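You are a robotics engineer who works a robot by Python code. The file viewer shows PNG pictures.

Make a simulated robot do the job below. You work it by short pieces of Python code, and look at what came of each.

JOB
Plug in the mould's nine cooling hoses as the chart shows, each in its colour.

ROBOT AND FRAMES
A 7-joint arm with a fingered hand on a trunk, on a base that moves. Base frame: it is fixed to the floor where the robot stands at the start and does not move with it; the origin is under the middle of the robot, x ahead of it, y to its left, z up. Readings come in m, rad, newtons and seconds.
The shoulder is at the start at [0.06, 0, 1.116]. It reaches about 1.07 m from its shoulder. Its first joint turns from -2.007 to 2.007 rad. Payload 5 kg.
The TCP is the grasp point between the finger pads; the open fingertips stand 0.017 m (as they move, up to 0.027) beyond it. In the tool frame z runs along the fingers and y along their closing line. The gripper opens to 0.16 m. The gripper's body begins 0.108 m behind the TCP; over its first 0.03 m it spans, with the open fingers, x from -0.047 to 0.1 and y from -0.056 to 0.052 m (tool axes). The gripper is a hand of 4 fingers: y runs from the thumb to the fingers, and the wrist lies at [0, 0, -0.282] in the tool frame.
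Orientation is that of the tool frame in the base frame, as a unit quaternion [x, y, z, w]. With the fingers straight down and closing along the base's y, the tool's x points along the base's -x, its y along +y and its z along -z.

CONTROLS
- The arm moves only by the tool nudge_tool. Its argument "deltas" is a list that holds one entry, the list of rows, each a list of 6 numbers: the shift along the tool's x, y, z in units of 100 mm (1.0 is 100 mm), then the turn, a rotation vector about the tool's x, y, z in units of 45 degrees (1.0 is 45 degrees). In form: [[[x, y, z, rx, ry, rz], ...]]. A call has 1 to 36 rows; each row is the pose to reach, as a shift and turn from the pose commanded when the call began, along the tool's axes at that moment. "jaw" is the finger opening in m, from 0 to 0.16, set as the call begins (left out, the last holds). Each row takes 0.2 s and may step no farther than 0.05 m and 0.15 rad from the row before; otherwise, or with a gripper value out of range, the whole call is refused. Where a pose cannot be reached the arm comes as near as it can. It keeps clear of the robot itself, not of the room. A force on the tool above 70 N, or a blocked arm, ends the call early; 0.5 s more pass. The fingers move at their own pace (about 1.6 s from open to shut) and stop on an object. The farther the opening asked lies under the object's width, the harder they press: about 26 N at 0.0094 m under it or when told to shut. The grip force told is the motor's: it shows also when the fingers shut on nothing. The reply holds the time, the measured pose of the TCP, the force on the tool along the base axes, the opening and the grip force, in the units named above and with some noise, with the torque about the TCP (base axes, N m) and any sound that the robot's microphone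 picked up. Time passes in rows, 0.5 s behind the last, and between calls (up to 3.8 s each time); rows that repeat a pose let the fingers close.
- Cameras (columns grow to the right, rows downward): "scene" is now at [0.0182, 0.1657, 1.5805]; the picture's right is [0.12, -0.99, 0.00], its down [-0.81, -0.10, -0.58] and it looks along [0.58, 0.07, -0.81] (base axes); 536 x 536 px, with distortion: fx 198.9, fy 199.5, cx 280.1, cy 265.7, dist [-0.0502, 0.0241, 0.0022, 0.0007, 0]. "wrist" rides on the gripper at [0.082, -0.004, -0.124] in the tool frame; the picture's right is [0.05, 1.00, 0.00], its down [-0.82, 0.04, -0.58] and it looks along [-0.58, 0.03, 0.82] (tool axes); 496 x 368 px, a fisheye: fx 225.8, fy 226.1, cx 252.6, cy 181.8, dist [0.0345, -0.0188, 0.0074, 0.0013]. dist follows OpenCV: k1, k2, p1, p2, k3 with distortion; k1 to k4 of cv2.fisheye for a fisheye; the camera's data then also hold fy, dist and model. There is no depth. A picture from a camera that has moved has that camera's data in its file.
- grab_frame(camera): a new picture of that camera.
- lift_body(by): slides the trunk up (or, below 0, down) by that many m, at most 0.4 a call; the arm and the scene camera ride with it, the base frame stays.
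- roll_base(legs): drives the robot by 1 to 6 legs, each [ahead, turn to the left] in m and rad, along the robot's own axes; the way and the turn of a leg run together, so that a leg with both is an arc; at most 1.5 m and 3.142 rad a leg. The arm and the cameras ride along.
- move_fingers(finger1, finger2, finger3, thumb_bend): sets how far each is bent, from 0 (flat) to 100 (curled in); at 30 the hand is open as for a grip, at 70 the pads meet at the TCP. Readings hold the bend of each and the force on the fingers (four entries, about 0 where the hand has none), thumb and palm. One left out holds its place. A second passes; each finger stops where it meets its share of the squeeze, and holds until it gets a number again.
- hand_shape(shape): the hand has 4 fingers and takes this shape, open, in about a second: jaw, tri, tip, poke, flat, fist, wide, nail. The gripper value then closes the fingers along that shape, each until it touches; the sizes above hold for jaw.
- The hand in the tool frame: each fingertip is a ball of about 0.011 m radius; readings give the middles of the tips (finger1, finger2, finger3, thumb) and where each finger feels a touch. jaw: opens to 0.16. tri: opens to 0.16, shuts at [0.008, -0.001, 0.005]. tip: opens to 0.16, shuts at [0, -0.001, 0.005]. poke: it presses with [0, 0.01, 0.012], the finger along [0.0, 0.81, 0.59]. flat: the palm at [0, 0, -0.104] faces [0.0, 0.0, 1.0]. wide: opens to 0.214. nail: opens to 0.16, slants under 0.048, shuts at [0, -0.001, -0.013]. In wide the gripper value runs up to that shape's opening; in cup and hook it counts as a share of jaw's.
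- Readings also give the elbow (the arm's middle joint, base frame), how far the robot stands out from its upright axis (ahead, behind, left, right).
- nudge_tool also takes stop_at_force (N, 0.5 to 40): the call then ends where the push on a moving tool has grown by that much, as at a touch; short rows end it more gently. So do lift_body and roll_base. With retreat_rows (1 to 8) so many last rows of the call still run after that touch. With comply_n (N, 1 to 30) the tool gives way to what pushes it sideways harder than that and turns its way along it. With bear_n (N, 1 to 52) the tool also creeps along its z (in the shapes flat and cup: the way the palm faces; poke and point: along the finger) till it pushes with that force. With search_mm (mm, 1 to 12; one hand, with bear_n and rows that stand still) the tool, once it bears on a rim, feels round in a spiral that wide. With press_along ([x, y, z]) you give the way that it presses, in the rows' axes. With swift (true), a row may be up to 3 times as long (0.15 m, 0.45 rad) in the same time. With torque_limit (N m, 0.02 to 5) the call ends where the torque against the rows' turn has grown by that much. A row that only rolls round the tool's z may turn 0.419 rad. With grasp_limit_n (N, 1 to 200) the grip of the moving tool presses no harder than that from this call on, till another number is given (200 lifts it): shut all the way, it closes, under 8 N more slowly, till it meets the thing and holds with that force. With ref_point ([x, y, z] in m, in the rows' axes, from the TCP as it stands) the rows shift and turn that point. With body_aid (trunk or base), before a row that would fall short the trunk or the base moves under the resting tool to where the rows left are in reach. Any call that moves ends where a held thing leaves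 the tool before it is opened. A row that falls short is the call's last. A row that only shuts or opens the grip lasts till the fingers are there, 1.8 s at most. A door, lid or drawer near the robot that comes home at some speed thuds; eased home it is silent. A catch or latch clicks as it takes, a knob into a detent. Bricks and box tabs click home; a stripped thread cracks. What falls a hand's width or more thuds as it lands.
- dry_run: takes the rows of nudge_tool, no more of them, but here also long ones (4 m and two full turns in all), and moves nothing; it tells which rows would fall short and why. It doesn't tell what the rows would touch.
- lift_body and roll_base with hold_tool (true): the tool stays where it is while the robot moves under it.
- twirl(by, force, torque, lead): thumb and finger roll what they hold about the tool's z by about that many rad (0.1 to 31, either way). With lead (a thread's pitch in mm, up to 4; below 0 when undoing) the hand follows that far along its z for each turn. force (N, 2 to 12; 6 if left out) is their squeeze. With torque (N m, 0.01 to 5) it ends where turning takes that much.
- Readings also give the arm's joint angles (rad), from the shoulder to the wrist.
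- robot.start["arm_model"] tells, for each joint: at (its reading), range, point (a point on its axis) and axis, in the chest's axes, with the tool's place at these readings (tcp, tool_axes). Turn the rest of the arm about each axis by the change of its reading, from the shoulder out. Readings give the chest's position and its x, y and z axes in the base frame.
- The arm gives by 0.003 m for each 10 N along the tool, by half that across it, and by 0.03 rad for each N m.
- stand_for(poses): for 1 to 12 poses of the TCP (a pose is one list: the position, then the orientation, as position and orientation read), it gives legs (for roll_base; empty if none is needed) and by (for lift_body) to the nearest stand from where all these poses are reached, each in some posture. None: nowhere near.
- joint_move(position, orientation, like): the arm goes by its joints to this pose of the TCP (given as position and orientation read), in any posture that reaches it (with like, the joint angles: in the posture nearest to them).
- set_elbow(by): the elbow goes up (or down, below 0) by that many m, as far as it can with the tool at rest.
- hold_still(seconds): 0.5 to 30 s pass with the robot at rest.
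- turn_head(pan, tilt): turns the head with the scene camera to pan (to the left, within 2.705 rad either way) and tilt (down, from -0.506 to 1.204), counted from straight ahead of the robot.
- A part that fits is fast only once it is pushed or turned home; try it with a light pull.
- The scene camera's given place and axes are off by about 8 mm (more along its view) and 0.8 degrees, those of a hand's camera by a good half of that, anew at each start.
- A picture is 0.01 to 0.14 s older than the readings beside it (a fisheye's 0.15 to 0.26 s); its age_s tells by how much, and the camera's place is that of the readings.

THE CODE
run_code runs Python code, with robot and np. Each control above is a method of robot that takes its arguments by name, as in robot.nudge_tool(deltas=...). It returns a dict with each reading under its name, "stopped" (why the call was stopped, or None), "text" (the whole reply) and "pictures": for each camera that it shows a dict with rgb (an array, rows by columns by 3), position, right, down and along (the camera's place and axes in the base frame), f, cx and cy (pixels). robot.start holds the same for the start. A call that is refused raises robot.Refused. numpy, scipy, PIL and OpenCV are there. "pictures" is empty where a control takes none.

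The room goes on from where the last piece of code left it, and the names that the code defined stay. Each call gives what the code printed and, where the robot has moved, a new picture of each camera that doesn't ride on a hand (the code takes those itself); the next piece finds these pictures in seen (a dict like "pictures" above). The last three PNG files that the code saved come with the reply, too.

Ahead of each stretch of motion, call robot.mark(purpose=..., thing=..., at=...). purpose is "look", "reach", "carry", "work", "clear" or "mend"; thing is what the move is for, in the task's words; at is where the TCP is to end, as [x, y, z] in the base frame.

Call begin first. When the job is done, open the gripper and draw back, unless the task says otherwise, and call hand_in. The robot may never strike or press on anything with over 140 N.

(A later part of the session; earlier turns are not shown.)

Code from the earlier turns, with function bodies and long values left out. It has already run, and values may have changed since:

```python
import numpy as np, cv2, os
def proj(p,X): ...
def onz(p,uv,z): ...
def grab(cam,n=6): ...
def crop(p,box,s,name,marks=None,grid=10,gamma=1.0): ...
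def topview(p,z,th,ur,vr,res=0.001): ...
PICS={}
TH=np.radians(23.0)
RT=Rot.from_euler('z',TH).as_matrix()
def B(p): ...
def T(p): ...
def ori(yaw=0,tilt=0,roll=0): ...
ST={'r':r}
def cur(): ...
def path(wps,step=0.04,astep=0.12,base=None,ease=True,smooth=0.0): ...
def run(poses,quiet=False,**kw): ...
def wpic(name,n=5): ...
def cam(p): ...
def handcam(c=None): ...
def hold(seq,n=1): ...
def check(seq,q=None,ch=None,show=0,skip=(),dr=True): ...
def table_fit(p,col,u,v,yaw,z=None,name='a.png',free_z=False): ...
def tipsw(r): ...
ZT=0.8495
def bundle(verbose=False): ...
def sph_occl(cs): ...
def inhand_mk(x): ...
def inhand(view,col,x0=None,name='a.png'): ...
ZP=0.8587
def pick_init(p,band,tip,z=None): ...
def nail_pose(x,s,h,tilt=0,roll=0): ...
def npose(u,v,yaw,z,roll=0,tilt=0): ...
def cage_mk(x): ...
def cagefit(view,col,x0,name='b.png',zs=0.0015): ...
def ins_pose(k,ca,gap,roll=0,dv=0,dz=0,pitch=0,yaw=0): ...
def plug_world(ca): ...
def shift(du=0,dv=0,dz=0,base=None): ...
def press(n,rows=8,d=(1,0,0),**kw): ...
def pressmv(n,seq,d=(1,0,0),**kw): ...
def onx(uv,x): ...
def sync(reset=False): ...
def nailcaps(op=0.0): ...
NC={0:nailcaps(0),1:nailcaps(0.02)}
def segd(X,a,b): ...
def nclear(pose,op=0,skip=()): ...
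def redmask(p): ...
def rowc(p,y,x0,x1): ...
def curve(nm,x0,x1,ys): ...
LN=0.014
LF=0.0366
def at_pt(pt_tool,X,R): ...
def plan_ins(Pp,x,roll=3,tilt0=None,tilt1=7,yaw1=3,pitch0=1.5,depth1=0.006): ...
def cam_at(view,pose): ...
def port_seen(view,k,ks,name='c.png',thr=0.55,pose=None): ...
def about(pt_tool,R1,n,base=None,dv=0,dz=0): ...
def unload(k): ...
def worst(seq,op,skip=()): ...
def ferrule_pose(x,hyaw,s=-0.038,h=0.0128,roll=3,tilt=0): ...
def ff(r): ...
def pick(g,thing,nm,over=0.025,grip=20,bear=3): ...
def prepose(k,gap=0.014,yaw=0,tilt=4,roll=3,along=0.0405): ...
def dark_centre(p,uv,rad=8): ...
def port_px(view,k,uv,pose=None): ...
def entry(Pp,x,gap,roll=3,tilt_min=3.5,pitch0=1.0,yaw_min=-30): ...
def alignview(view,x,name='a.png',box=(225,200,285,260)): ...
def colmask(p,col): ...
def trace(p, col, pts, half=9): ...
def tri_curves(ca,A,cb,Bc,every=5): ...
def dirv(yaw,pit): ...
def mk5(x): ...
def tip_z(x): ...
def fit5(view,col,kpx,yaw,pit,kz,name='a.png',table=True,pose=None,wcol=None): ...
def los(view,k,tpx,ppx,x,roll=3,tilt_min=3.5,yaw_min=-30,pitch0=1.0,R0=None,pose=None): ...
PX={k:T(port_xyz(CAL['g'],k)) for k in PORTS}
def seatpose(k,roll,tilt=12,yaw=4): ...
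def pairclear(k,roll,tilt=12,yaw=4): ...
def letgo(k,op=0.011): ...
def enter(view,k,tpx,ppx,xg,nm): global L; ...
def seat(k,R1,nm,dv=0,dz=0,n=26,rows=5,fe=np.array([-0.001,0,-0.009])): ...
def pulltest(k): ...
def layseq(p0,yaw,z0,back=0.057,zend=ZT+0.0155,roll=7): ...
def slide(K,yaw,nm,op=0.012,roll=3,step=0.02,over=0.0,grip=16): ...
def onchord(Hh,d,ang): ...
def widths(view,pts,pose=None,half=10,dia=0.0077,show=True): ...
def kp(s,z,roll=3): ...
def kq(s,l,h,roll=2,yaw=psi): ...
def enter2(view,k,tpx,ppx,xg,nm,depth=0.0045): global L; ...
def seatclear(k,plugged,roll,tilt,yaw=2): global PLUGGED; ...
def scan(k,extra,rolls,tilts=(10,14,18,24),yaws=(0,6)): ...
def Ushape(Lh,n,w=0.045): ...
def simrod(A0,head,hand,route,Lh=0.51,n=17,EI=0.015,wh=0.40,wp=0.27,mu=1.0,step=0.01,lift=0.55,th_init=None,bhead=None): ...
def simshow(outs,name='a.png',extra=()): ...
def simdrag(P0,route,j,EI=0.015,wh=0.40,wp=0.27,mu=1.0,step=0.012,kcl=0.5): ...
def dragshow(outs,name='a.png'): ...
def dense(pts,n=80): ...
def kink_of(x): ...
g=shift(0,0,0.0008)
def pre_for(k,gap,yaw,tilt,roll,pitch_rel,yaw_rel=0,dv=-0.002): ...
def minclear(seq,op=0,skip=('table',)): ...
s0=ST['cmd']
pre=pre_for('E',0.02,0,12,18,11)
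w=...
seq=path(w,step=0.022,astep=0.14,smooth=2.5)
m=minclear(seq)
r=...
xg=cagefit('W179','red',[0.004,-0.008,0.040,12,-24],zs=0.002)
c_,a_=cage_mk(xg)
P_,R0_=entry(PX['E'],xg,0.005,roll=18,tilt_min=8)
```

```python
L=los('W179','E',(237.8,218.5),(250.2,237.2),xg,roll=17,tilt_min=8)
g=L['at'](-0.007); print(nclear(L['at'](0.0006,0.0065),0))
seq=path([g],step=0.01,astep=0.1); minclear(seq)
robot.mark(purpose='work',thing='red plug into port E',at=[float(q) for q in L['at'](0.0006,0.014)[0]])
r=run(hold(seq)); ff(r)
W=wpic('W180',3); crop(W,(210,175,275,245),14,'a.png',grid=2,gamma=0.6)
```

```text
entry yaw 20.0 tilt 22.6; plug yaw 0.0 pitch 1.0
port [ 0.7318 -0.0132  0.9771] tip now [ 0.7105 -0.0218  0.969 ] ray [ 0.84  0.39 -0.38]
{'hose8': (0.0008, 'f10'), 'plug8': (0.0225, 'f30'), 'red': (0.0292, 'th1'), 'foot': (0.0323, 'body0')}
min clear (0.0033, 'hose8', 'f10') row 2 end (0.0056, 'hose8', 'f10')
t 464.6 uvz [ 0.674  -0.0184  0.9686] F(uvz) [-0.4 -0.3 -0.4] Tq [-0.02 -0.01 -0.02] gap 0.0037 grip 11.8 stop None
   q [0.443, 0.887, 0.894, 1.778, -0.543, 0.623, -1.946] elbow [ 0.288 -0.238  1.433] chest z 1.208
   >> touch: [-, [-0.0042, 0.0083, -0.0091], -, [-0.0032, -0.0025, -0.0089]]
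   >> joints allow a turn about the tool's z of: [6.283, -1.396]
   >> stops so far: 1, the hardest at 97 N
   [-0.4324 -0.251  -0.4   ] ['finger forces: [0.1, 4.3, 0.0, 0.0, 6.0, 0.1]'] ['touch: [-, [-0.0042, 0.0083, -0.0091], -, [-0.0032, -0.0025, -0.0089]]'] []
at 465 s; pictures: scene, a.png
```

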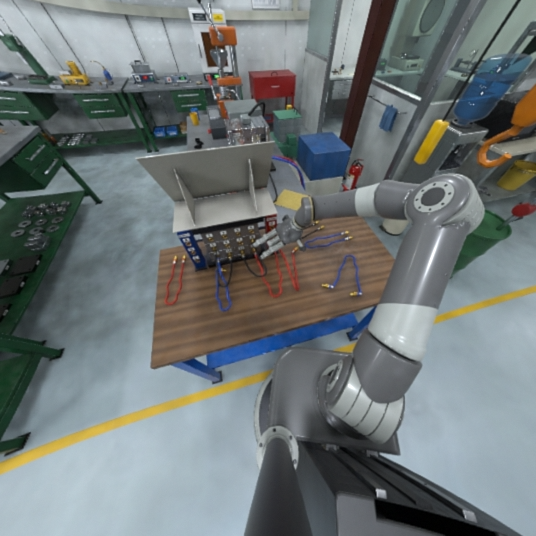

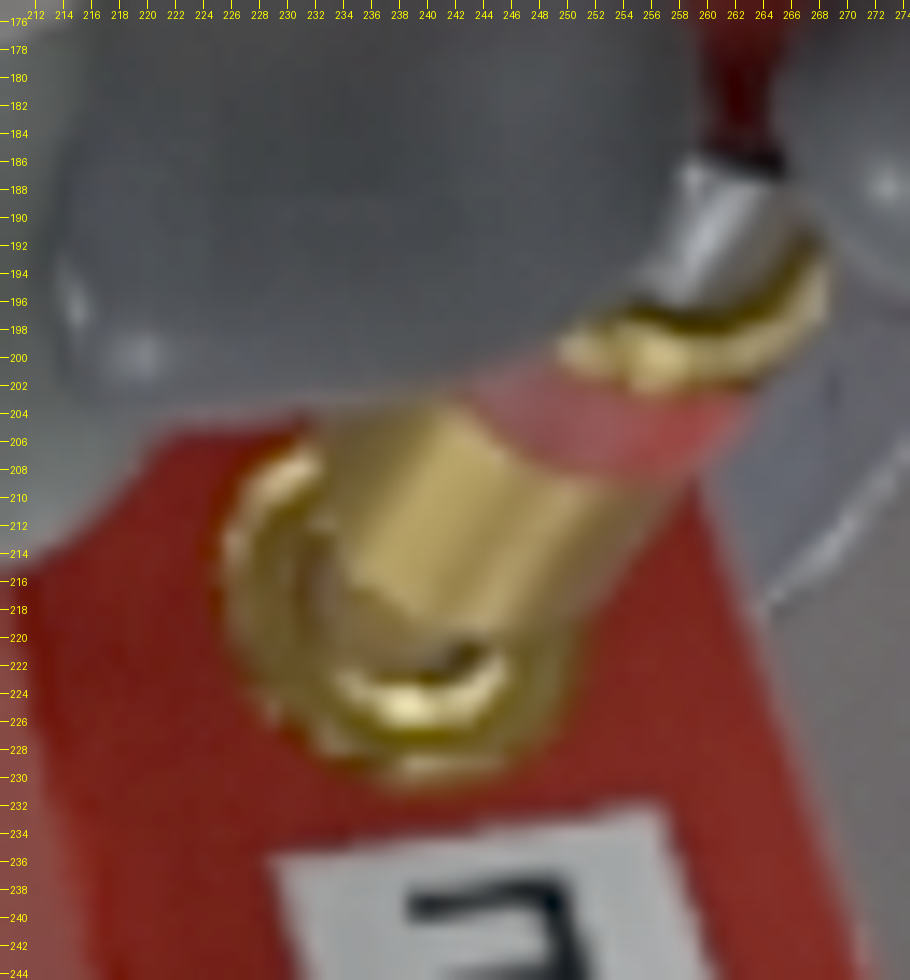

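```python
e=enter2('W180','E',(237.8,218.1),(238.3,217.7),xg,'W181',depth=0.006)
```

```text
port [ 0.7318 -0.0125  0.9765] tip now [ 0.7247 -0.0164  0.98  ] ray [ 0.84  0.39 -0.38]
{'hose8': (0.0001, 'f10'), 'plug8': (0.0223, 'f30'), 'red': (0.0292, 'th1'), 'foot': (0.0325, 'body0')}
t 466.1 uvz [ 0.686  -0.0149  0.9649] F(uvz) [-3.4 -0.6  0.1] Tq [ 0.04 -0.02 -0.01] gap 0.0037 grip 11.4 stop None
   q [0.414, 0.911, 0.883, 1.733, -0.553, 0.642, -1.955] elbow [ 0.296 -0.237  1.427] chest z 1.2079
   >> touch: [-, [-0.004, 0.0084, -0.0091], -, [-0.0047, -0.0018, -0.0085]]
   >> joints allow a turn about the tool's z of: [6.283, -1.396]
   >> stops so far: 1, the hardest at 97 N
   [-3.4119 -0.6158  0.1   ] ['finger forces: [0.1, 5.6, 0.1, 0.0, 7.1, 0.0]'] ['touch: [-, [-0.004, 0.0084, -0.0091], -, [-0.0047, -0.0018, -0.0085]]'] []
tip [ 0.0029 -0.0001 -0.0009]
at 466 s; pictures: scene, a.png
```

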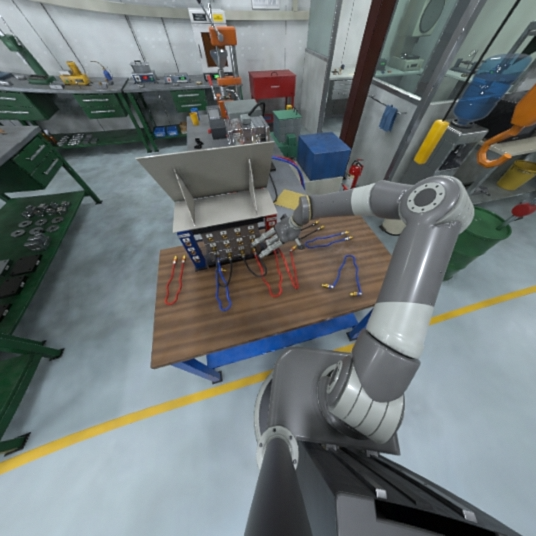

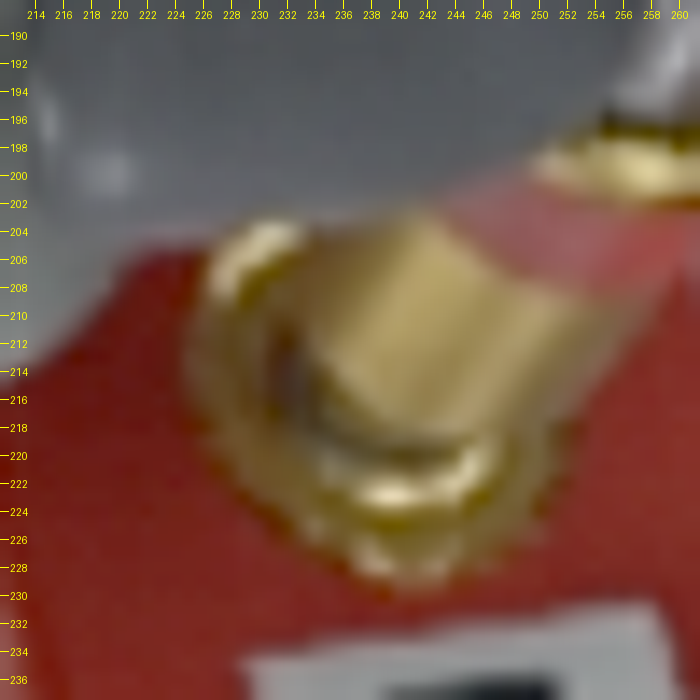

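```python
fe=L['fe']; print(fe); e=T(cur()[0]+cur()[1]@fe)-L['Pp']; ec=T(ST['cmd'][0]+ST['cmd'][1]@fe)-L['Pp']; print(e,ec)
ST['cmd']=cur()
def seat2(k,R1,nm,fe,dv=0,dz=0,n=26,nrot=4,n0=8):
    seq=about(fe,R1,nrot,dv=dv,dz=dz); print(nclear(shift(0.008,0,0,base=seq[-1]),0))
    r=pressmv(n0,seq,grasp_limit_n=25); ff(r); snap='snap' in r['text']
    print('fe',T(cur()[0]+cur()[1]@fe)-L['Pp'])
    if not snap:
        r=pressmv(n,[ST['cmd']]*5); ff(r); snap='snap' in r['text']; print('fe',T(cur()[0]+cur()[1]@fe)-L['Pp'])
    W=wpic(nm,3); crop(W,(205,160,295,250),8,'a.png',grid=5,gamma=0.55); return snap
ok=seat2('E',ori(9,16,16),'W182',fe,dv=-e[1],dz=-e[2]+0.001); print(ok)
```

```text
[-0.0023  0.0053 -0.0084]
[-0.0477 -0.0004 -0.0017] [-0.044   0.0003 -0.0012]
{'hose8': (0.0003, 'f10'), 'plug8': (0.0126, 'f30'), 'mould': (0.0188, 'f30'), 'foot': (0.0201, 'body0')}
   (ended 0.0052 m, 0.003 rad off the last row)
t 467.5 uvz [ 0.6892 -0.0126  0.9674] F(uvz) [-4.3  1.1 -0.5] Tq [-0.01 -0.05  0.05] gap 0.0024 grip 24.8 stop None
   q [0.293, 0.84, 0.777, 1.707, -0.539, 0.686, -1.749] elbow [ 0.312 -0.198  1.447] chest z 1.2079
   >> touch: [-, [-0.004, 0.009, -0.0092], -, [-0.0031, -0.0011, -0.009]]
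   >> joints allow a turn about the tool's z of: [6.109, -1.571]
   >> stops so far: 1, the hardest at 97 N
   [-4.3237  1.0749 -0.5   ] ['finger forces: [0.1, 13.0, 0.0, 0.0, 10.4, 0.0]'] ['touch: [-, [-0.004, 0.009, -0.0092], -, [-0.0031, -0.0011, -0.009]]'] []
fe [-0.0432  0.0026  0.0008]
   (ended 0.0061 m, 0.005 rad off the last row)
t 469.0 uvz [ 0.6952 -0.0132  0.9666] F(uvz) [-14.1   0.6  -0.5] Tq [-0.01 -0.25  0.08] gap 0.0027 grip 25.2 stop None
   q [0.278, 0.859, 0.77, 1.67, -0.546, 0.709, -1.758] elbow [ 0.314 -0.2    1.444] chest z 1.2086
   >> touch: [-, [-0.0041, 0.009, -0.0101], -, [-0.0024, -0.001, -0.0099]]
   >> joints allow a turn about the tool's z of: [6.109, -1.571]
   >> heard: snap
   >> stops so far: 1, the hardest at 97 N
   [-18.3195   0.6062  -1.5   ] ['finger forces: [0.0, 19.9, 0.0, 0.0, 13.9, 0.1]'] ['touch: [-, [-0.0041, 0.009, -0.0101], -, [-0.0024, -0.001, -0.0099]]'] ['heard: snap']
fe [-0.0371  0.0019  0.    ]
True
at 469 s; pictures: scene, a.png
```

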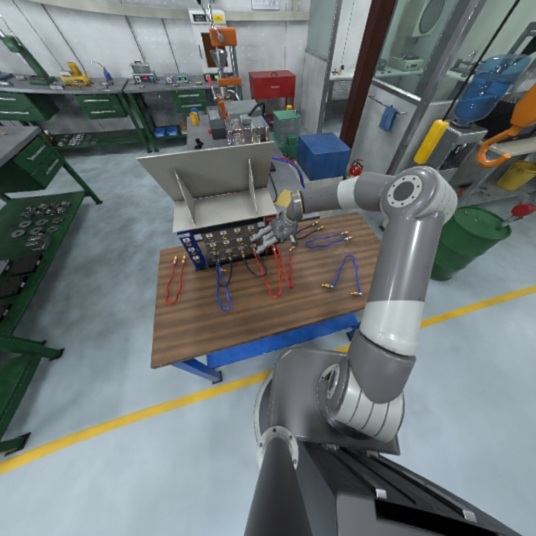

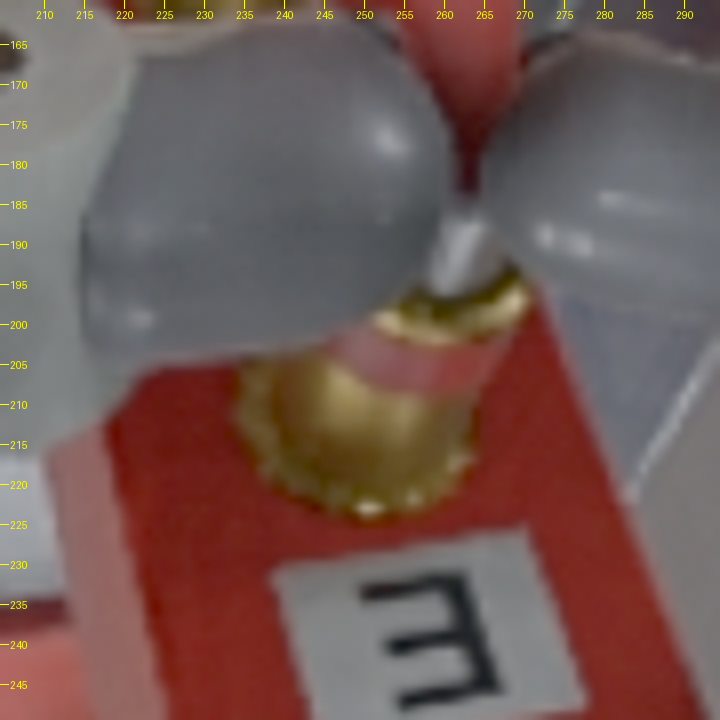

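```python
Fu=pulltest('E')
r=letgo('E',op=0.013)
S=grab('scene',8); PICS['S22']=S; topview(cam(S),ZT+0.004,TH,(0.33,0.80),(-0.45,0.2),res=0.0006).save('b.png')
W=wpic('W183',3); crop(W,(0,0,496,368),2.4,'a.png',grid=20,gamma=0.7)
```

```text
[ 4.9211  0.8443 -0.2   ] ['finger forces: [0.0, 4.6, 0.0, 0.1, 4.3, 0.0]'] ['touch: [-, [-0.0052, 0.0084, -0.0097], -, [-0.0031, -0.0005, -0.0105]]'] []
pull 4.9 N, hand moved [-0.0007 -0.0002  0.0002]
t 471.4 uvz [ 0.685  -0.0149  0.9687] F(uvz) [ 0.3 -0.2  0.7] Tq [-0.03 -0.05 -0.02] gap 0.013 grip 0.0 stop None
   q [0.298, 0.833, 0.778, 1.717, -0.538, 0.682, -1.745] elbow [ 0.304 -0.199  1.449] chest z 1.208
   >> joints allow a turn about the tool's z of: [6.109, -1.571]
   >> stops so far: 1, the hardest at 97 N
   [ 0.3291 -0.2483  0.7   ] ['finger forces: [0.1, 0.0, 0.0, 0.0, 0.0, 0.0]'] [] []
at 471 s; pictures: scene, b.png, a.png
```

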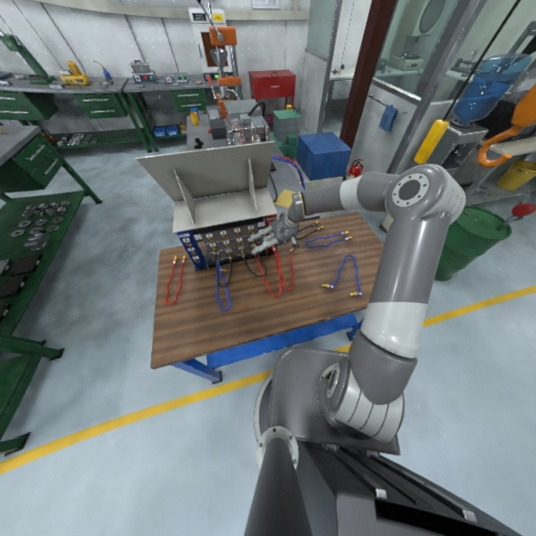

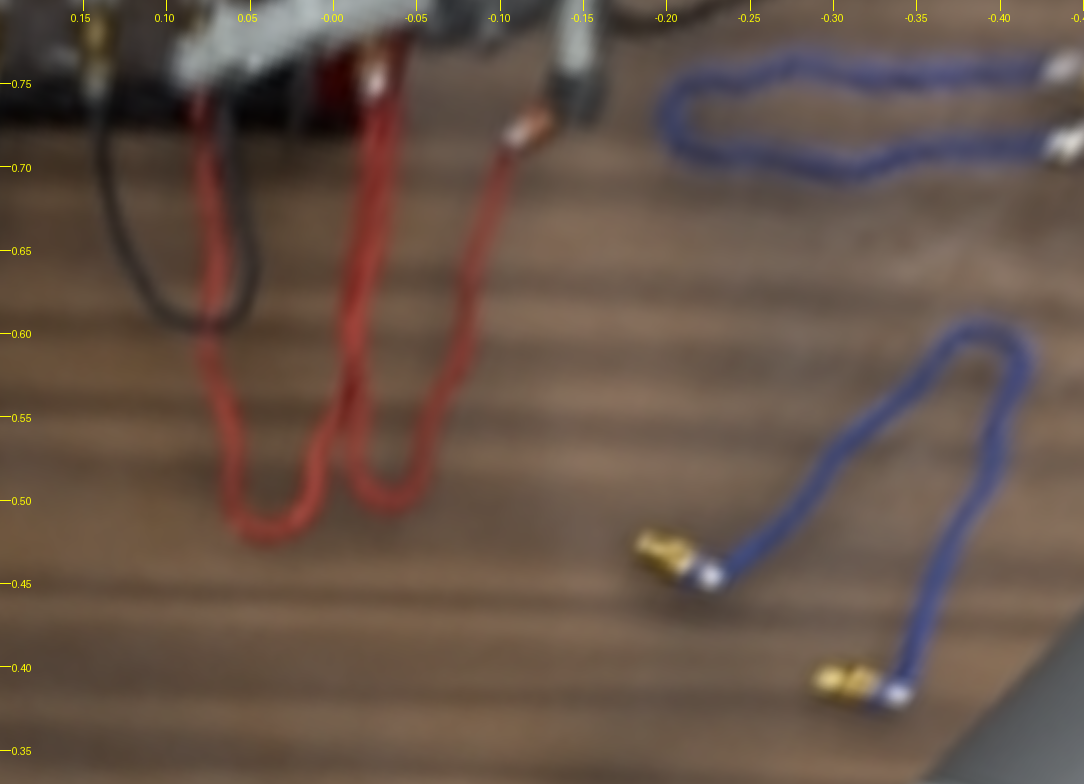

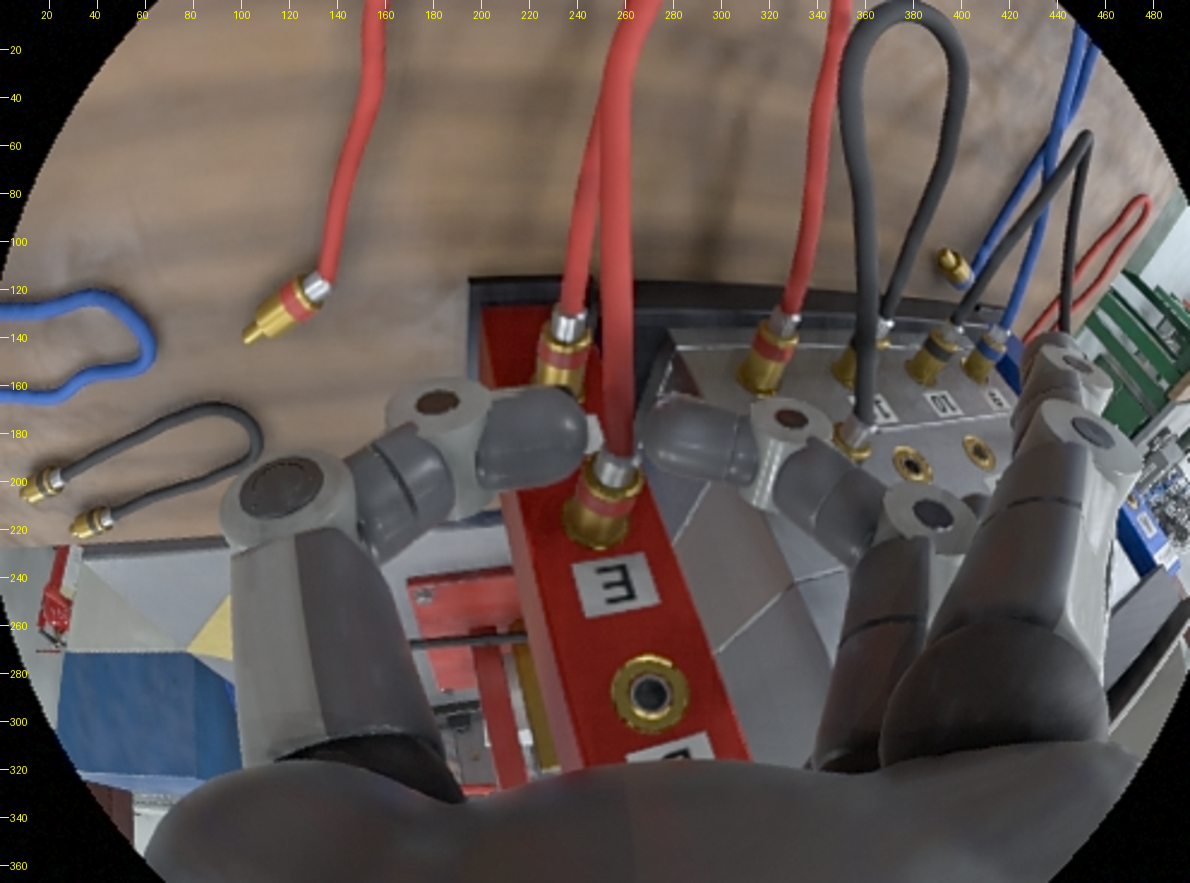

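```python
P_,R_,N_=NC[1]
for nm in ('f2','f1','cam','body','wrist'):
    print(nm,[(np.round(p,3).tolist(),round(float(r),3)) for p,r,n in zip(P_,R_,N_) if n.startswith(nm)][::(2 if nm[0]=='f' else 6)])
W=PICS['W183']; c=cam_at('W183',W['tool']); c['rgb']=W['rgb']
xb=table_fit(c,'red',*pick_init(c,(123,125),(102,140))); Kb=kink_of(xb); print(Kb)
leg=[T(onz(c,px,ZT+0.004)) for px in [(136,112),(141,85),(147,60),(154,35),(155,5)]]; print(np.round(leg,3))
HO={'F':[(0.696,-0.012,0.914),(0.60,-0.005,0.882),(0.51,0.012,0.856)],'E':[(0.696,-0.013,0.9745),(0.60,-0.005,0.917),(0.505,-0.012,0.86)],'12':[(0.696,0.082,0.914),(0.6,0.073,0.882),(0.5,0.055,0.855)]}
def hclear(pose,op=1,HO_=None):
    P,Rr,N=NC[op]; X=(P@pose[1].T+pose[0])@RT; out={}
    for k,pl in (HO_ or HO).items():
        pl=np.array(pl); d=np.min([segd(X,a,b) for a,b in zip(pl[:-1],pl[1:])],0)-0.0035-Rr; i=d.argmin(); out['h'+k]=(round(float(d[i]),4),N[i])
    o={k:v for k,v in nclear(pose,op,skip=('table',)).items() if not k.startswith('hose')}; out.update(o)
    return dict(sorted(out.items(),key=lambda kv:kv[1][0])[:3])
best=[]
for yw in range(-90,-10,5):
    for ro in (2,10,18,26):
        for ti in (-20,-10,0,10):
            o=hclear(npose(Kb[0],Kb[1],yw,ZT+0.0125,roll=ro,tilt=ti)); best.append((list(o.values())[0][0],yw,ro,ti,o))
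best.sort(key=lambda b:-b[0])
for b in best[:6]: print(b)
for b in [b for b in best if b[3]>=0][:6]: print(b)
```

```text
f2 [([0.0, 0.02, -0.012], 0.011), ([0.0, 0.033, -0.014], 0.011), ([0.0, 0.046, -0.016], 0.011), ([0.0, 0.049, -0.022], 0.012), ([0.0, 0.056, -0.034], 0.012), ([0.0, 0.063, -0.045], 0.012), ([0.0, 0.066, -0.051], 0.013), ([0.0, 0.061, -0.062], 0.013), ([0.0, 0.056, -0.074], 0.013), ([0.0, 0.052, -0.086], 0.013), ([0.0, 0.047, -0.098], 0.013), ([0.0, 0.042, -0.11], 0.013)]
f1 [([0.03, 0.125, -0.015], 0.011), ([0.03, 0.114, -0.025], 0.011), ([0.03, 0.108, -0.03], 0.012), ([0.03, 0.098, -0.04], 0.012), ([0.03, 0.089, -0.05], 0.012), ([0.03, 0.079, -0.06], 0.012), ([0.03, 0.075, -0.065], 0.013), ([0.03, 0.068, -0.075], 0.013), ([0.03, 0.06, -0.085], 0.013), ([0.03, 0.053, -0.095], 0.013), ([0.03, 0.046, -0.105], 0.013)]
cam [([0.08, -0.018, -0.125], 0.021), ([0.08, 0.018, -0.125], 0.021)]
body [([-0.028, -0.035, -0.125], 0.021), ([-0.028, 0.0, -0.125], 0.021), ([-0.028, 0.035, -0.125], 0.021)]
wrist [([0.0, 0.0, -0.16], 0.045), ([0.0, 0.0, -0.197], 0.045), ([0.0, 0.0, -0.233], 0.045), ([0.0, 0.0, -0.27], 0.045)]
plug [  0.7185  -0.1189 -54.4662] cost 95.7
[ 0.7092 -0.1058]
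[[ 0.71  -0.105  0.854]
 [ 0.679 -0.097  0.854]
 [ 0.654 -0.089  0.854]
 [ 0.631 -0.082  0.854]
 [ 0.604 -0.082  0.854]]
(0.0367, -90, 26, -20, {'red': (0.0367, 'f11'), 'hE': (0.0386, 'cam0'), 'plugE': (0.0407, 'cam0')})
(0.0355, -90, 18, -20, {'hE': (0.0355, 'cam0'), 'plugE': (0.0355, 'cam0'), 'red': (0.0379, 'cam0')})
(0.031, -85, 18, -20, {'red': (0.031, 'f11'), 'hE': (0.0381, 'cam0'), 'plugE': (0.0382, 'cam0')})
(0.0289, -85, 26, -20, {'red': (0.0289, 'f11'), 'hE': (0.0428, 'cam0'), 'plugE': (0.0453, 'cam0')})
(0.0263, -85, 10, -20, {'red': (0.0263, 'cam0'), 'plugE': (0.0328, 'cam0'), 'hE': (0.0361, 'cam0')})
(0.0245, -80, 10, -20, {'red': (0.0245, 'f11'), 'plugE': (0.0341, 'cam0'), 'hE': (0.0366, 'cam0')})
(0.0058, -75, 26, 0, {'red': (0.0058, 'f11'), 'hE': (0.0066, 'cam0'), 'plugE': (0.0229, 'cam0')})
(0.001, -80, 26, 0, {'hE': (0.001, 'cam0'), 'red': (0.0137, 'f11'), 'plugE': (0.0154, 'cam0')})
(-0.0001, -75, 18, 0, {'hE': (-0.0001, 'cam0'), 'red': (0.0058, 'f11'), 'plugE': (0.0081, 'cam0')})
(-0.0015, -70, 26, 0, {'red': (-0.0015, 'f11'), 'hE': (0.0126, 'cam0'), 'plugE': (0.0303, 'cam0')})
(-0.0021, -70, 18, 0, {'red': (-0.0021, 'f11'), 'hE': (0.0048, 'cam0'), 'plugE': (0.0152, 'cam0')})
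(-0.0039, -70, 10, 0, {'hE': (-0.0039, 'cam0'), 'red': (-0.0022, 'f11'), 'plugE': (0.0004, 'cam0')})
at 471 s; pictures: a.png
```

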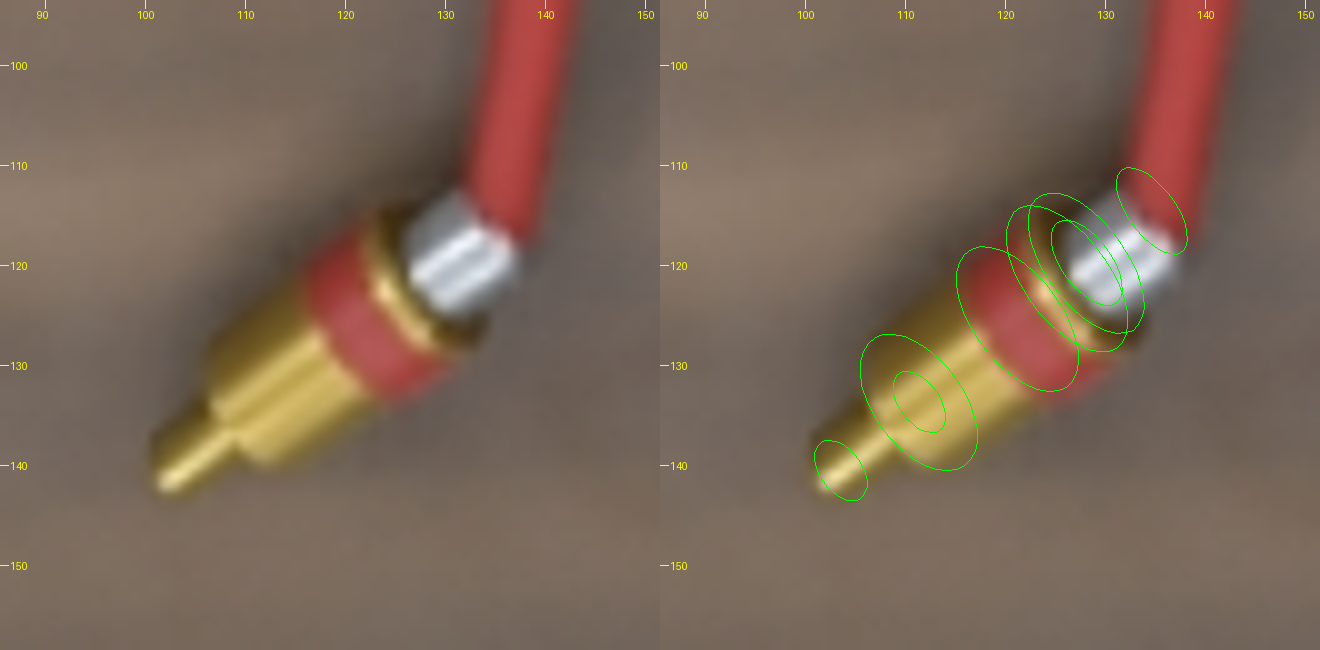

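```python
a_=np.radians(xb[2]); Q=Kb+0.022*np.array([np.cos(a_),np.sin(a_)]); print(Q)
for yw in (-60,-66,-72):
    for ro,ti in ((5,0),(5,-6),(10,0),(10,-6)):
        print(yw,ro,ti,hclear(npose(Q[0],Q[1],yw,ZT+0.014,roll=ro,tilt=ti)))
hv=npose(Q[0]-0.008,Q[1]+0.008,-70,0.905,roll=8,tilt=-8)
w=[shift(-0.012,-0.004,0.022),npose(0.655,-0.06,0,1.015,roll=14,tilt=8),npose(0.675,-0.135,-40,0.985,roll=10,tilt=-2),npose(0.705,-0.135,-68,0.935,roll=8,tilt=-8),hv]
seq=path(w,step=0.03,astep=0.145,smooth=2.5)
print([list(hclear(p).items())[0] for p in seq]); check(seq)
```

```text
[ 0.722  -0.1237]
-60 5 0 {'red': (0.0025, 'f11'), 'hE': (0.0129, 'cam0'), 'plugE': (0.0131, 'cam0')}
-60 5 -6 {'red': (0.0053, 'f11'), 'plugE': (0.023, 'cam0'), 'hE': (0.0243, 'cam0')}
-60 10 0 {'red': (0.0024, 'f11'), 'hE': (0.0191, 'cam0'), 'plugE': (0.0206, 'cam0')}
-60 10 -6 {'red': (0.0049, 'f11'), 'hE': (0.0304, 'cam0'), 'plugE': (0.0305, 'cam0')}
-66 5 0 {'plugE': (0.0083, 'cam0'), 'hE': (0.0095, 'cam0'), 'red': (0.0125, 'f11')}
-66 5 -6 {'red': (0.0157, 'f11'), 'plugE': (0.019, 'cam0'), 'hE': (0.0223, 'cam0')}
-66 10 0 {'red': (0.0125, 'f11'), 'hE': (0.0142, 'cam0'), 'plugE': (0.0144, 'cam0')}
-66 10 -6 {'red': (0.0155, 'f11'), 'plugE': (0.0258, 'cam0'), 'hE': (0.0263, 'cam0')}
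-72 5 0 {'plugE': (0.0041, 'cam0'), 'hE': (0.0089, 'cam0'), 'red': (0.0095, 'cam0')}
-72 5 -6 {'red': (0.0122, 'cam0'), 'plugE': (0.0164, 'cam0'), 'hE': (0.022, 'cam0')}
-72 10 0 {'plugE': (0.0097, 'cam0'), 'hE': (0.0105, 'cam0'), 'red': (0.0194, 'cam0')}
-72 10 -6 {'plugE': (0.0212, 'cam0'), 'red': (0.0223, 'cam0'), 'hE': (0.0235, 'cam0')}
[('hE', (0.0132, 'f20')), ('hE', (0.0288, 'f20')), ('top', (0.0333, 'f31')), ('mould', (0.0251, 'f30')), ('red', (0.007, 'f30')), ('red', (-0.015, 'f30')), ('red', (-0.0234, 'f30')), ('red', (-0.001, 'f10')), ('red', (-0.0207, 'f10')), ('red', (-0.01, 'f10')), ('red', (0.0039, 'f10')), ('red', (0.0178, 'f10')), ('red', (0.015, 'f11')), ('red', (0.0126, 'f11'))]
rows 14 ik err 0.000 limit margin 0.83 max dq 0.11 min clear (-0.0218, 'red', 'f1') row 8 end (0.0118, 'red', 'f1') q [ 0.04  0.97  0.36  1.37 -0.39  0.93 -0.75] elbow [ 0.37 -0.16  1.39]
  dry: every row is in reach
at 471 s; pictures: scene
```

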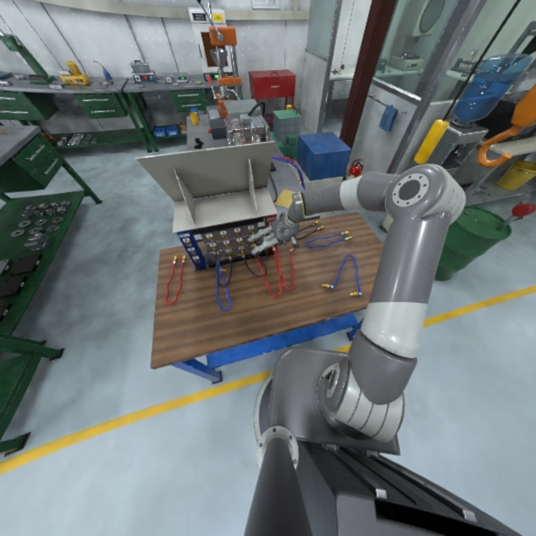

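```python
hv=npose(Q[0]-0.004,Q[1]+0.004,-67,0.893,roll=8,tilt=-5)
w=[shift(-0.012,-0.004,0.022),npose(0.655,-0.09,5,1.01,roll=14,tilt=8),npose(0.672,-0.18,-28,0.975,roll=10,tilt=0),npose(0.705,-0.165,-64,0.93,roll=8,tilt=-5),hv]
seq=path(w,step=0.035,astep=0.145,smooth=2.5)
cl=[list(hclear(p).items())[0] for p in seq]; print(cl)
if min(q[1][0] for q in cl)>0.008 and check(seq):
    robot.mark(purpose='reach',thing='free plug of the red hose',at=[float(q) for q in hv[0]])
    r=run(hold(seq),jaw=0.028); ff(r)
    W=wpic('W184',4); crop(W,(170,90,340,250),6,'a.png',grid=10,gamma=0.7)
```

```text
[('hE', (0.0137, 'f20')), ('hE', (0.0281, 'f20')), ('foot', (0.0398, 'body0')), ('foot', (0.0408, 'f32')), ('red', (0.023, 'f30')), ('red', (0.0026, 'f30')), ('red', (0.0098, 'f30')), ('red', (0.0215, 'f10')), ('red', (0.0125, 'f10')), ('red', (0.0171, 'f10')), ('red', (0.024, 'f10')), ('red', (0.0323, 'f10')), ('red', (0.0304, 'f10')), ('red', (0.0166, 'f11')), ('red', (0.0113, 'f11'))]
at 471 s; pictures: none, as the robot has not moved
```

```python
w=[shift(-0.012,-0.004,0.022),npose(0.645,-0.09,6,1.01,roll=14,tilt=8),npose(0.658,-0.188,-25,0.975,roll=10,tilt=0),npose(0.70,-0.172,-64,0.93,roll=8,tilt=-5),hv]
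seq=path(w,step=0.035,astep=0.145,smooth=2.5)
cl=[list(hclear(p).items())[0] for p in seq]; print([q[1][0] for q in cl])
if min(q[1][0] for q in cl)>0.008 and check(seq):
    robot.mark(purpose='reach',thing='free plug of the red hose',at=[float(q) for q in hv[0]])
    r=run(hold(seq),jaw=0.028); ff(r)
    W=wpic('W184',4); crop(W,(170,90,340,250),6,'a.png',grid=10,gamma=0.7)
```

```text
[0.0137, 0.0298, 0.0459, 0.0507, 0.0359, 0.0151, 0.0219, 0.0358, 0.0219, 0.0243, 0.0313, 0.0385, 0.0324, 0.0168, 0.0113]
rows 15 ik err 0.000 limit margin 0.83 max dq 0.14 min clear (0.0102, 'red', 'f1') row 14 end (0.0102, 'red', 'f1') q [ 0.02  0.99  0.35  1.37 -0.43  0.89 -0.74] elbow [ 0.37 -0.15  1.39]
  dry: every row is in reach
t 474.8 uvz [ 0.7157 -0.1183  0.8816] F(uvz) [ 0.2 -0.2  0.2] Tq [-0.05  0.04  0.04] gap 0.0254 grip 0.1 stop None
   q [0.017, 0.979, 0.337, 1.386, -0.421, 0.876, -0.737] elbow [ 0.372 -0.15   1.396] chest z 1.2092
   >> joints allow a turn about the tool's z of: [4.887, -2.618]
   >> stops so far: 1, the hardest at 97 N
   [ 0.2371 -0.2093  0.2   ] ['finger forces: [0.0, 0.0, 0.1, 0.1, 0.0, 0.0]'] [] []
at 475 s; pictures: scene, a.png
```

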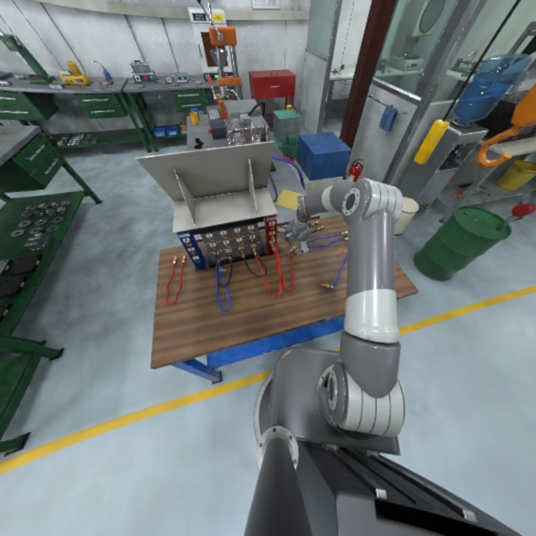

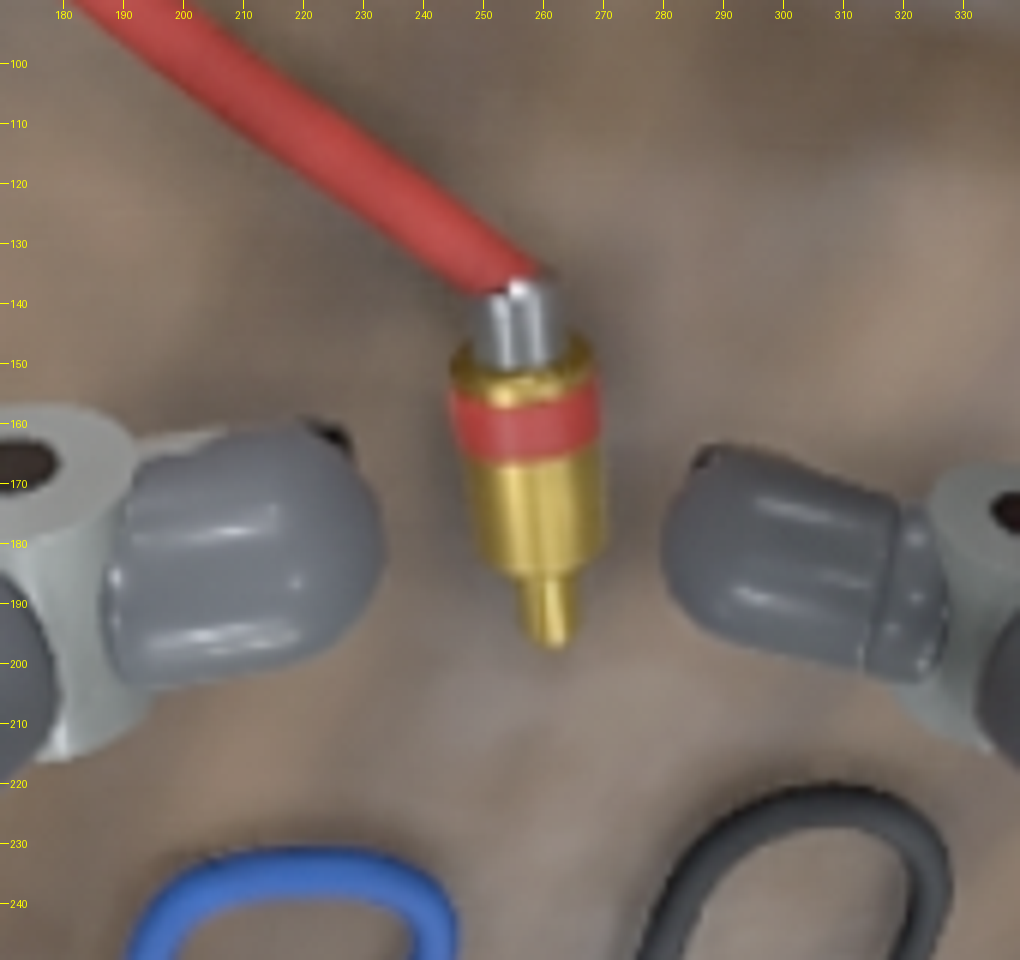

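```python
c=cam_at('W184',W['tool']); c['rgb']=W['rgb']
xb=table_fit(c,'red',*pick_init(c,(257.5,160),(261,194))); Kb=kink_of(xb); a_=np.radians(xb[2]); Q=Kb+0.020*np.array([np.cos(a_),np.sin(a_)]); print(Kb,Q)
g=npose(Q[0],Q[1],-66,ZT+0.0145,roll=6,tilt=-4); print(hclear(g))
r=run(path([g],step=0.018)); 
r=run([g,g],jaw=0.008,grasp_limit_n=9); ff(r)
Kt=np.array([0.615,-0.167]); yt=-52; Qt=Kt+0.020*np.array([np.cos(np.radians(yt)),np.sin(np.radians(yt))])
w=[npose(Q[0]-0.012,Q[1]-0.008,-66,ZT+0.019,roll=6,tilt=-3),npose(Qt[0]+0.015,Qt[1]+0.008,yt-3,ZT+0.018,roll=5,tilt=0),npose(Qt[0],Qt[1],yt,ZT+0.0145,roll=4,tilt=0)]
seq=path(w,step=0.022,smooth=2); print([list(hclear(p).items())[0][1][0] for p in seq])
robot.mark(purpose='carry',thing='free plug of the red hose, to where its ferrule can be gripped',at=[float(q) for q in w[-1][0]])
r=run(seq); ff(r); print(r['bend'])
W=wpic('W185',3); crop(W,(170,90,340,250),6,'b.png',grid=10,gamma=0.7)
```

```text
plug [  0.7205  -0.1167 -56.2082] cost 138.6
[ 0.7116 -0.1033] [ 0.7227 -0.1199]
{'red': (0.0116, 'f11'), 'plugE': (0.0129, 'cam0'), 'hE': (0.015, 'cam0')}
t 475.8 uvz [ 0.7212 -0.1197  0.8524] F(uvz) [0.3 0.2 0.6] Tq [-0.03 -0.02  0.02] gap 0.0254 grip 0.1 stop None
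   q [-0.021, 1.049, 0.307, 1.316, -0.449, 0.899, -0.737] elbow [ 0.389 -0.144  1.369] chest z 1.2092
   >> joints allow a turn about the tool's z of: [4.712, -2.618]
   >> stops so far: 1, the hardest at 97 N
t 477.1 uvz [ 0.721  -0.1195  0.8524] F(uvz) [-0.1  0.1 -0.1] Tq [-0.   -0.01  0.  ] gap 0.0131 grip 8.8 stop None
   q [-0.021, 1.047, 0.307, 1.319, -0.447, 0.895, -0.735] elbow [ 0.389 -0.144  1.369] chest z 1.2091
   >> touch: [-, [-0.0009, 0.0067, -0.0112], -, [0.0004, -0.0093, -0.0118]]
   >> joints allow a turn about the tool's z of: [4.712, -2.618]
   >> stops so far: 1, the hardest at 97 N
   [-0.0669  0.3543  0.6   ] ['finger forces: [0.0, 5.0, 0.0, 0.1, 5.5, 0.0]'] ['touch: [-, [-0.0009, 0.0067, -0.0112], -, [0.0004, -0.0093, -0.0118]]'] []
[0.012, 0.0119, 0.0137, 0.0204, 0.0276, 0.0361, 0.042]
t 479.0 uvz [ 0.6257 -0.1816  0.8536] F(uvz) [2.  1.  1.6] Tq [ 0.23 -0.16 -0.08] gap 0.0105 grip 8.0 stop None
   q [0.134, 0.894, 0.318, 1.653, -0.51, 0.709, -0.913] elbow [ 0.342 -0.178  1.421] chest z 1.2092
   >> touch: [[0.0309, 0.0995, 0.0108], [-0.0009, 0.0075, -0.0102], -, [0.0007, -0.0087, -0.0108]]
   >> joints allow a turn about the tool's z of: [5.236, -2.443]
   >> stops so far: 1, the hardest at 97 N
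   [2.045  0.9788 1.6   ] ['finger forces: [2.6, 5.9, 0.0, 0.0, 5.8, 0.1]'] ['touch: [[0.0309, 0.0995, 0.0108], [-0.0009, 0.0075, -0.0102], -, [0.0007, -0.0087, -0.0108]]'] []
[23.0, 73.0, 16.0, 58.0]
at 479 s; pictures: scene, a.png, b.png
```

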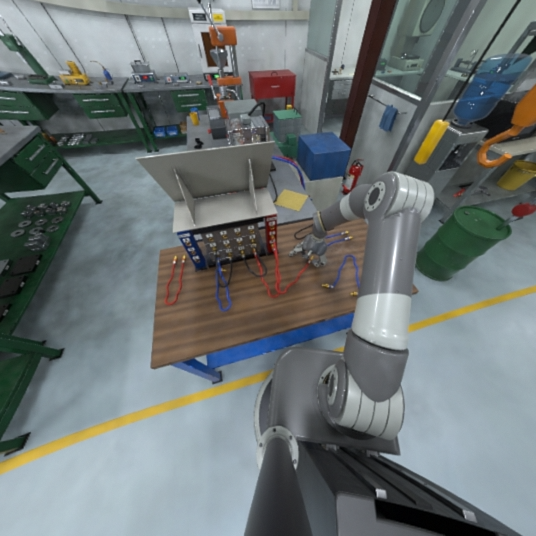

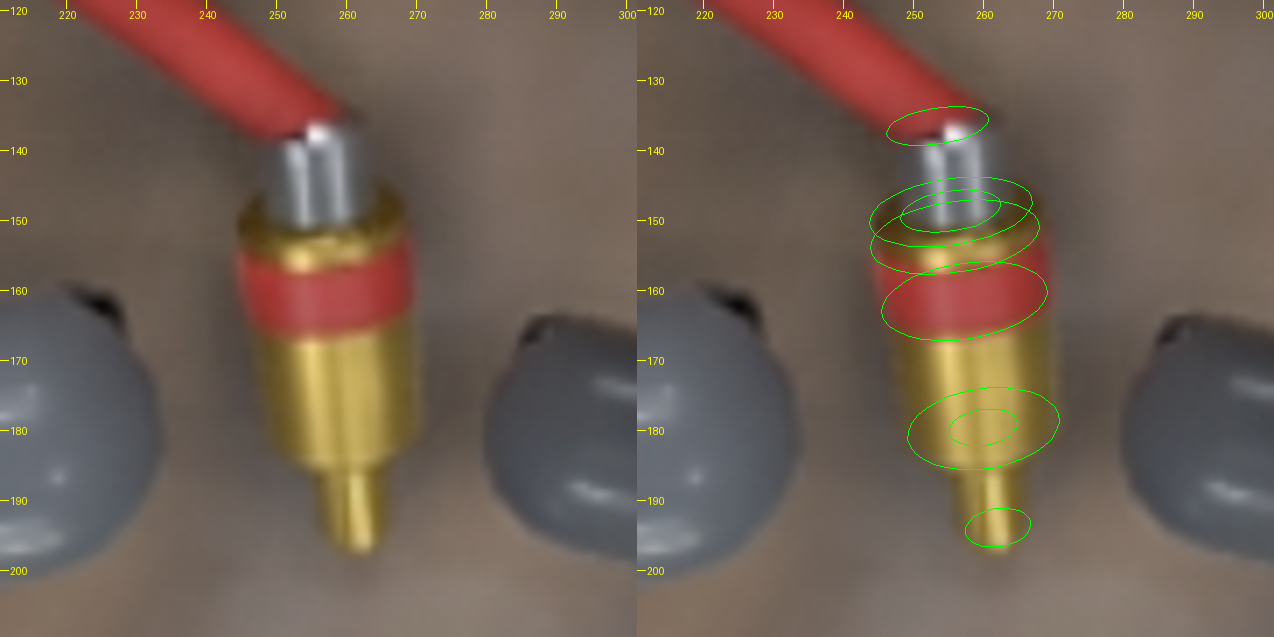

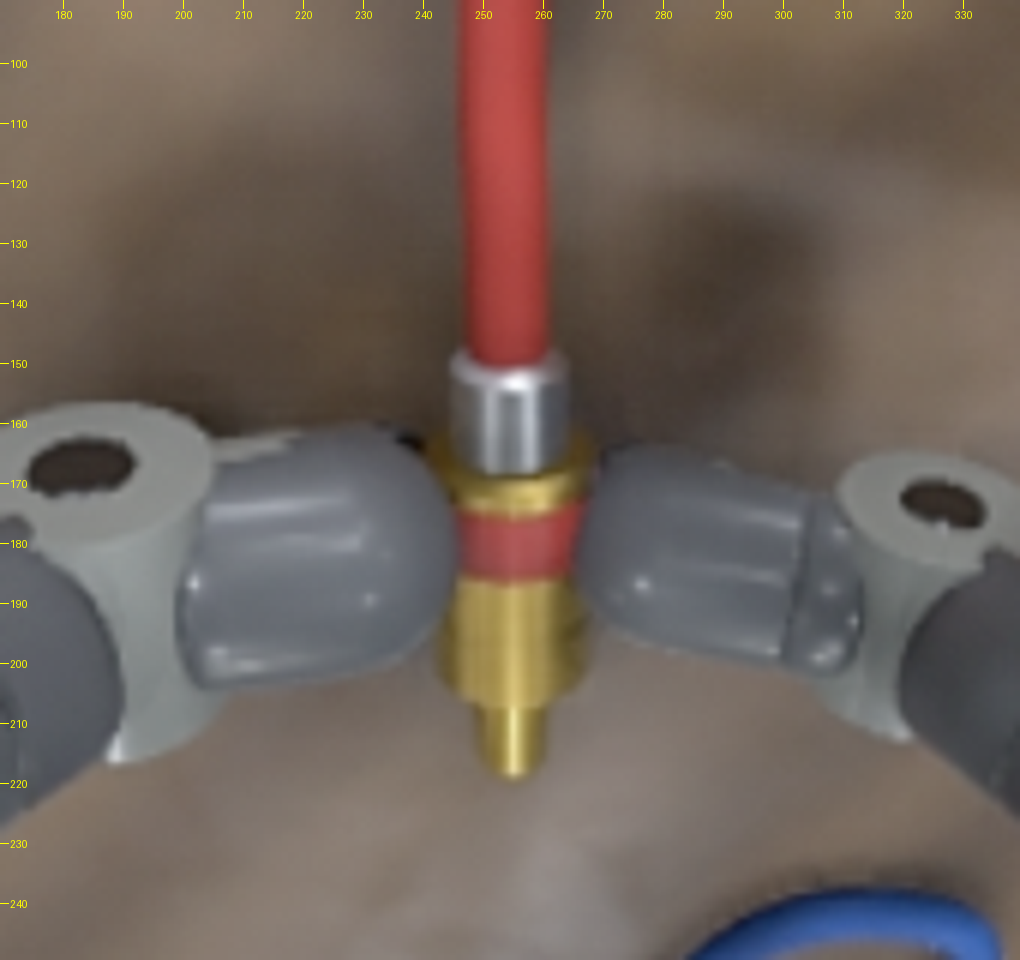

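```python
x=fit5('W185','red',(254,148),-52,0,0.859,table=True)
K=x[:2].copy(); psi=x[3]
e=np.array([np.cos(np.radians(psi)),np.sin(np.radians(psi))]); n=np.array([-e[1],e[0]])
def kq(s,l,h,roll=2,yaw=None,tilt=0):
    q=K+s*e+l*n; return npose(q[0],q[1],psi if yaw is None else yaw,ZT+h,roll=roll,tilt=tilt)
w=[kq(0.018,-0.0005,0.0145,roll=4,tilt=2),kq(0.010,-0.001,0.0138,roll=4,tilt=7),kq(0.0022,-0.001,0.0132,roll=4,tilt=12)]
robot.mark(purpose='reach',thing='ferrule of the red hose\'s free plug',at=[float(q) for q in w[-1][0]])
r=run(path(w,step=0.008,astep=0.07),jaw=0.019,grasp_limit_n=18); ff(r)
W=wpic('W186',3); x=fit5('W186','red',(256,176),psi,0,ZP,table=True,name='b.png'); crop(W,(190,130,320,250),7,'a.png',grid=10,gamma=0.7)
```

```text
kink [ 0.6138 -0.1681  0.8591] yaw -49.5 pitch 2.1 cost 85 tipz 0.8519 in tool [ 0.018  -0.0007 -0.0055] axis [-1.    0.05 -0.04]
t 480.5 uvz [ 0.6153 -0.1734  0.8537] F(uvz) [ 1.1 -2.   7.1] Tq [ 0.64 -0.44 -0.32] gap 0.0175 grip 0.1 stop None
   q [-0.052, 0.782, 0.136, 1.873, -0.564, 0.353, -0.602] elbow [ 0.339 -0.121  1.454] chest z 1.2092
   >> touch: [[0.032, 0.1039, 0.0086], -, -, -]
   >> joints allow a turn about the tool's z of: [5.236, -2.793]
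   >> stops so far: 1, the hardest at 97 N
   [ 1.1099 -1.992   7.1   ] ['finger forces: [7.5, 0.0, 0.1, 0.1, 0.0, 0.1]'] ['touch: [[0.032, 0.1039, 0.0086], -, -, -]'] []
kink [ 0.6154 -0.169   0.857 ] yaw -61.9 pitch -0.2 cost 71 tipz 0.8482 in tool [ 0.0027  0.0032 -0.0036] axis [-0.96 -0.21  0.18]
at 480 s; pictures: scene, b.png, a.png
```

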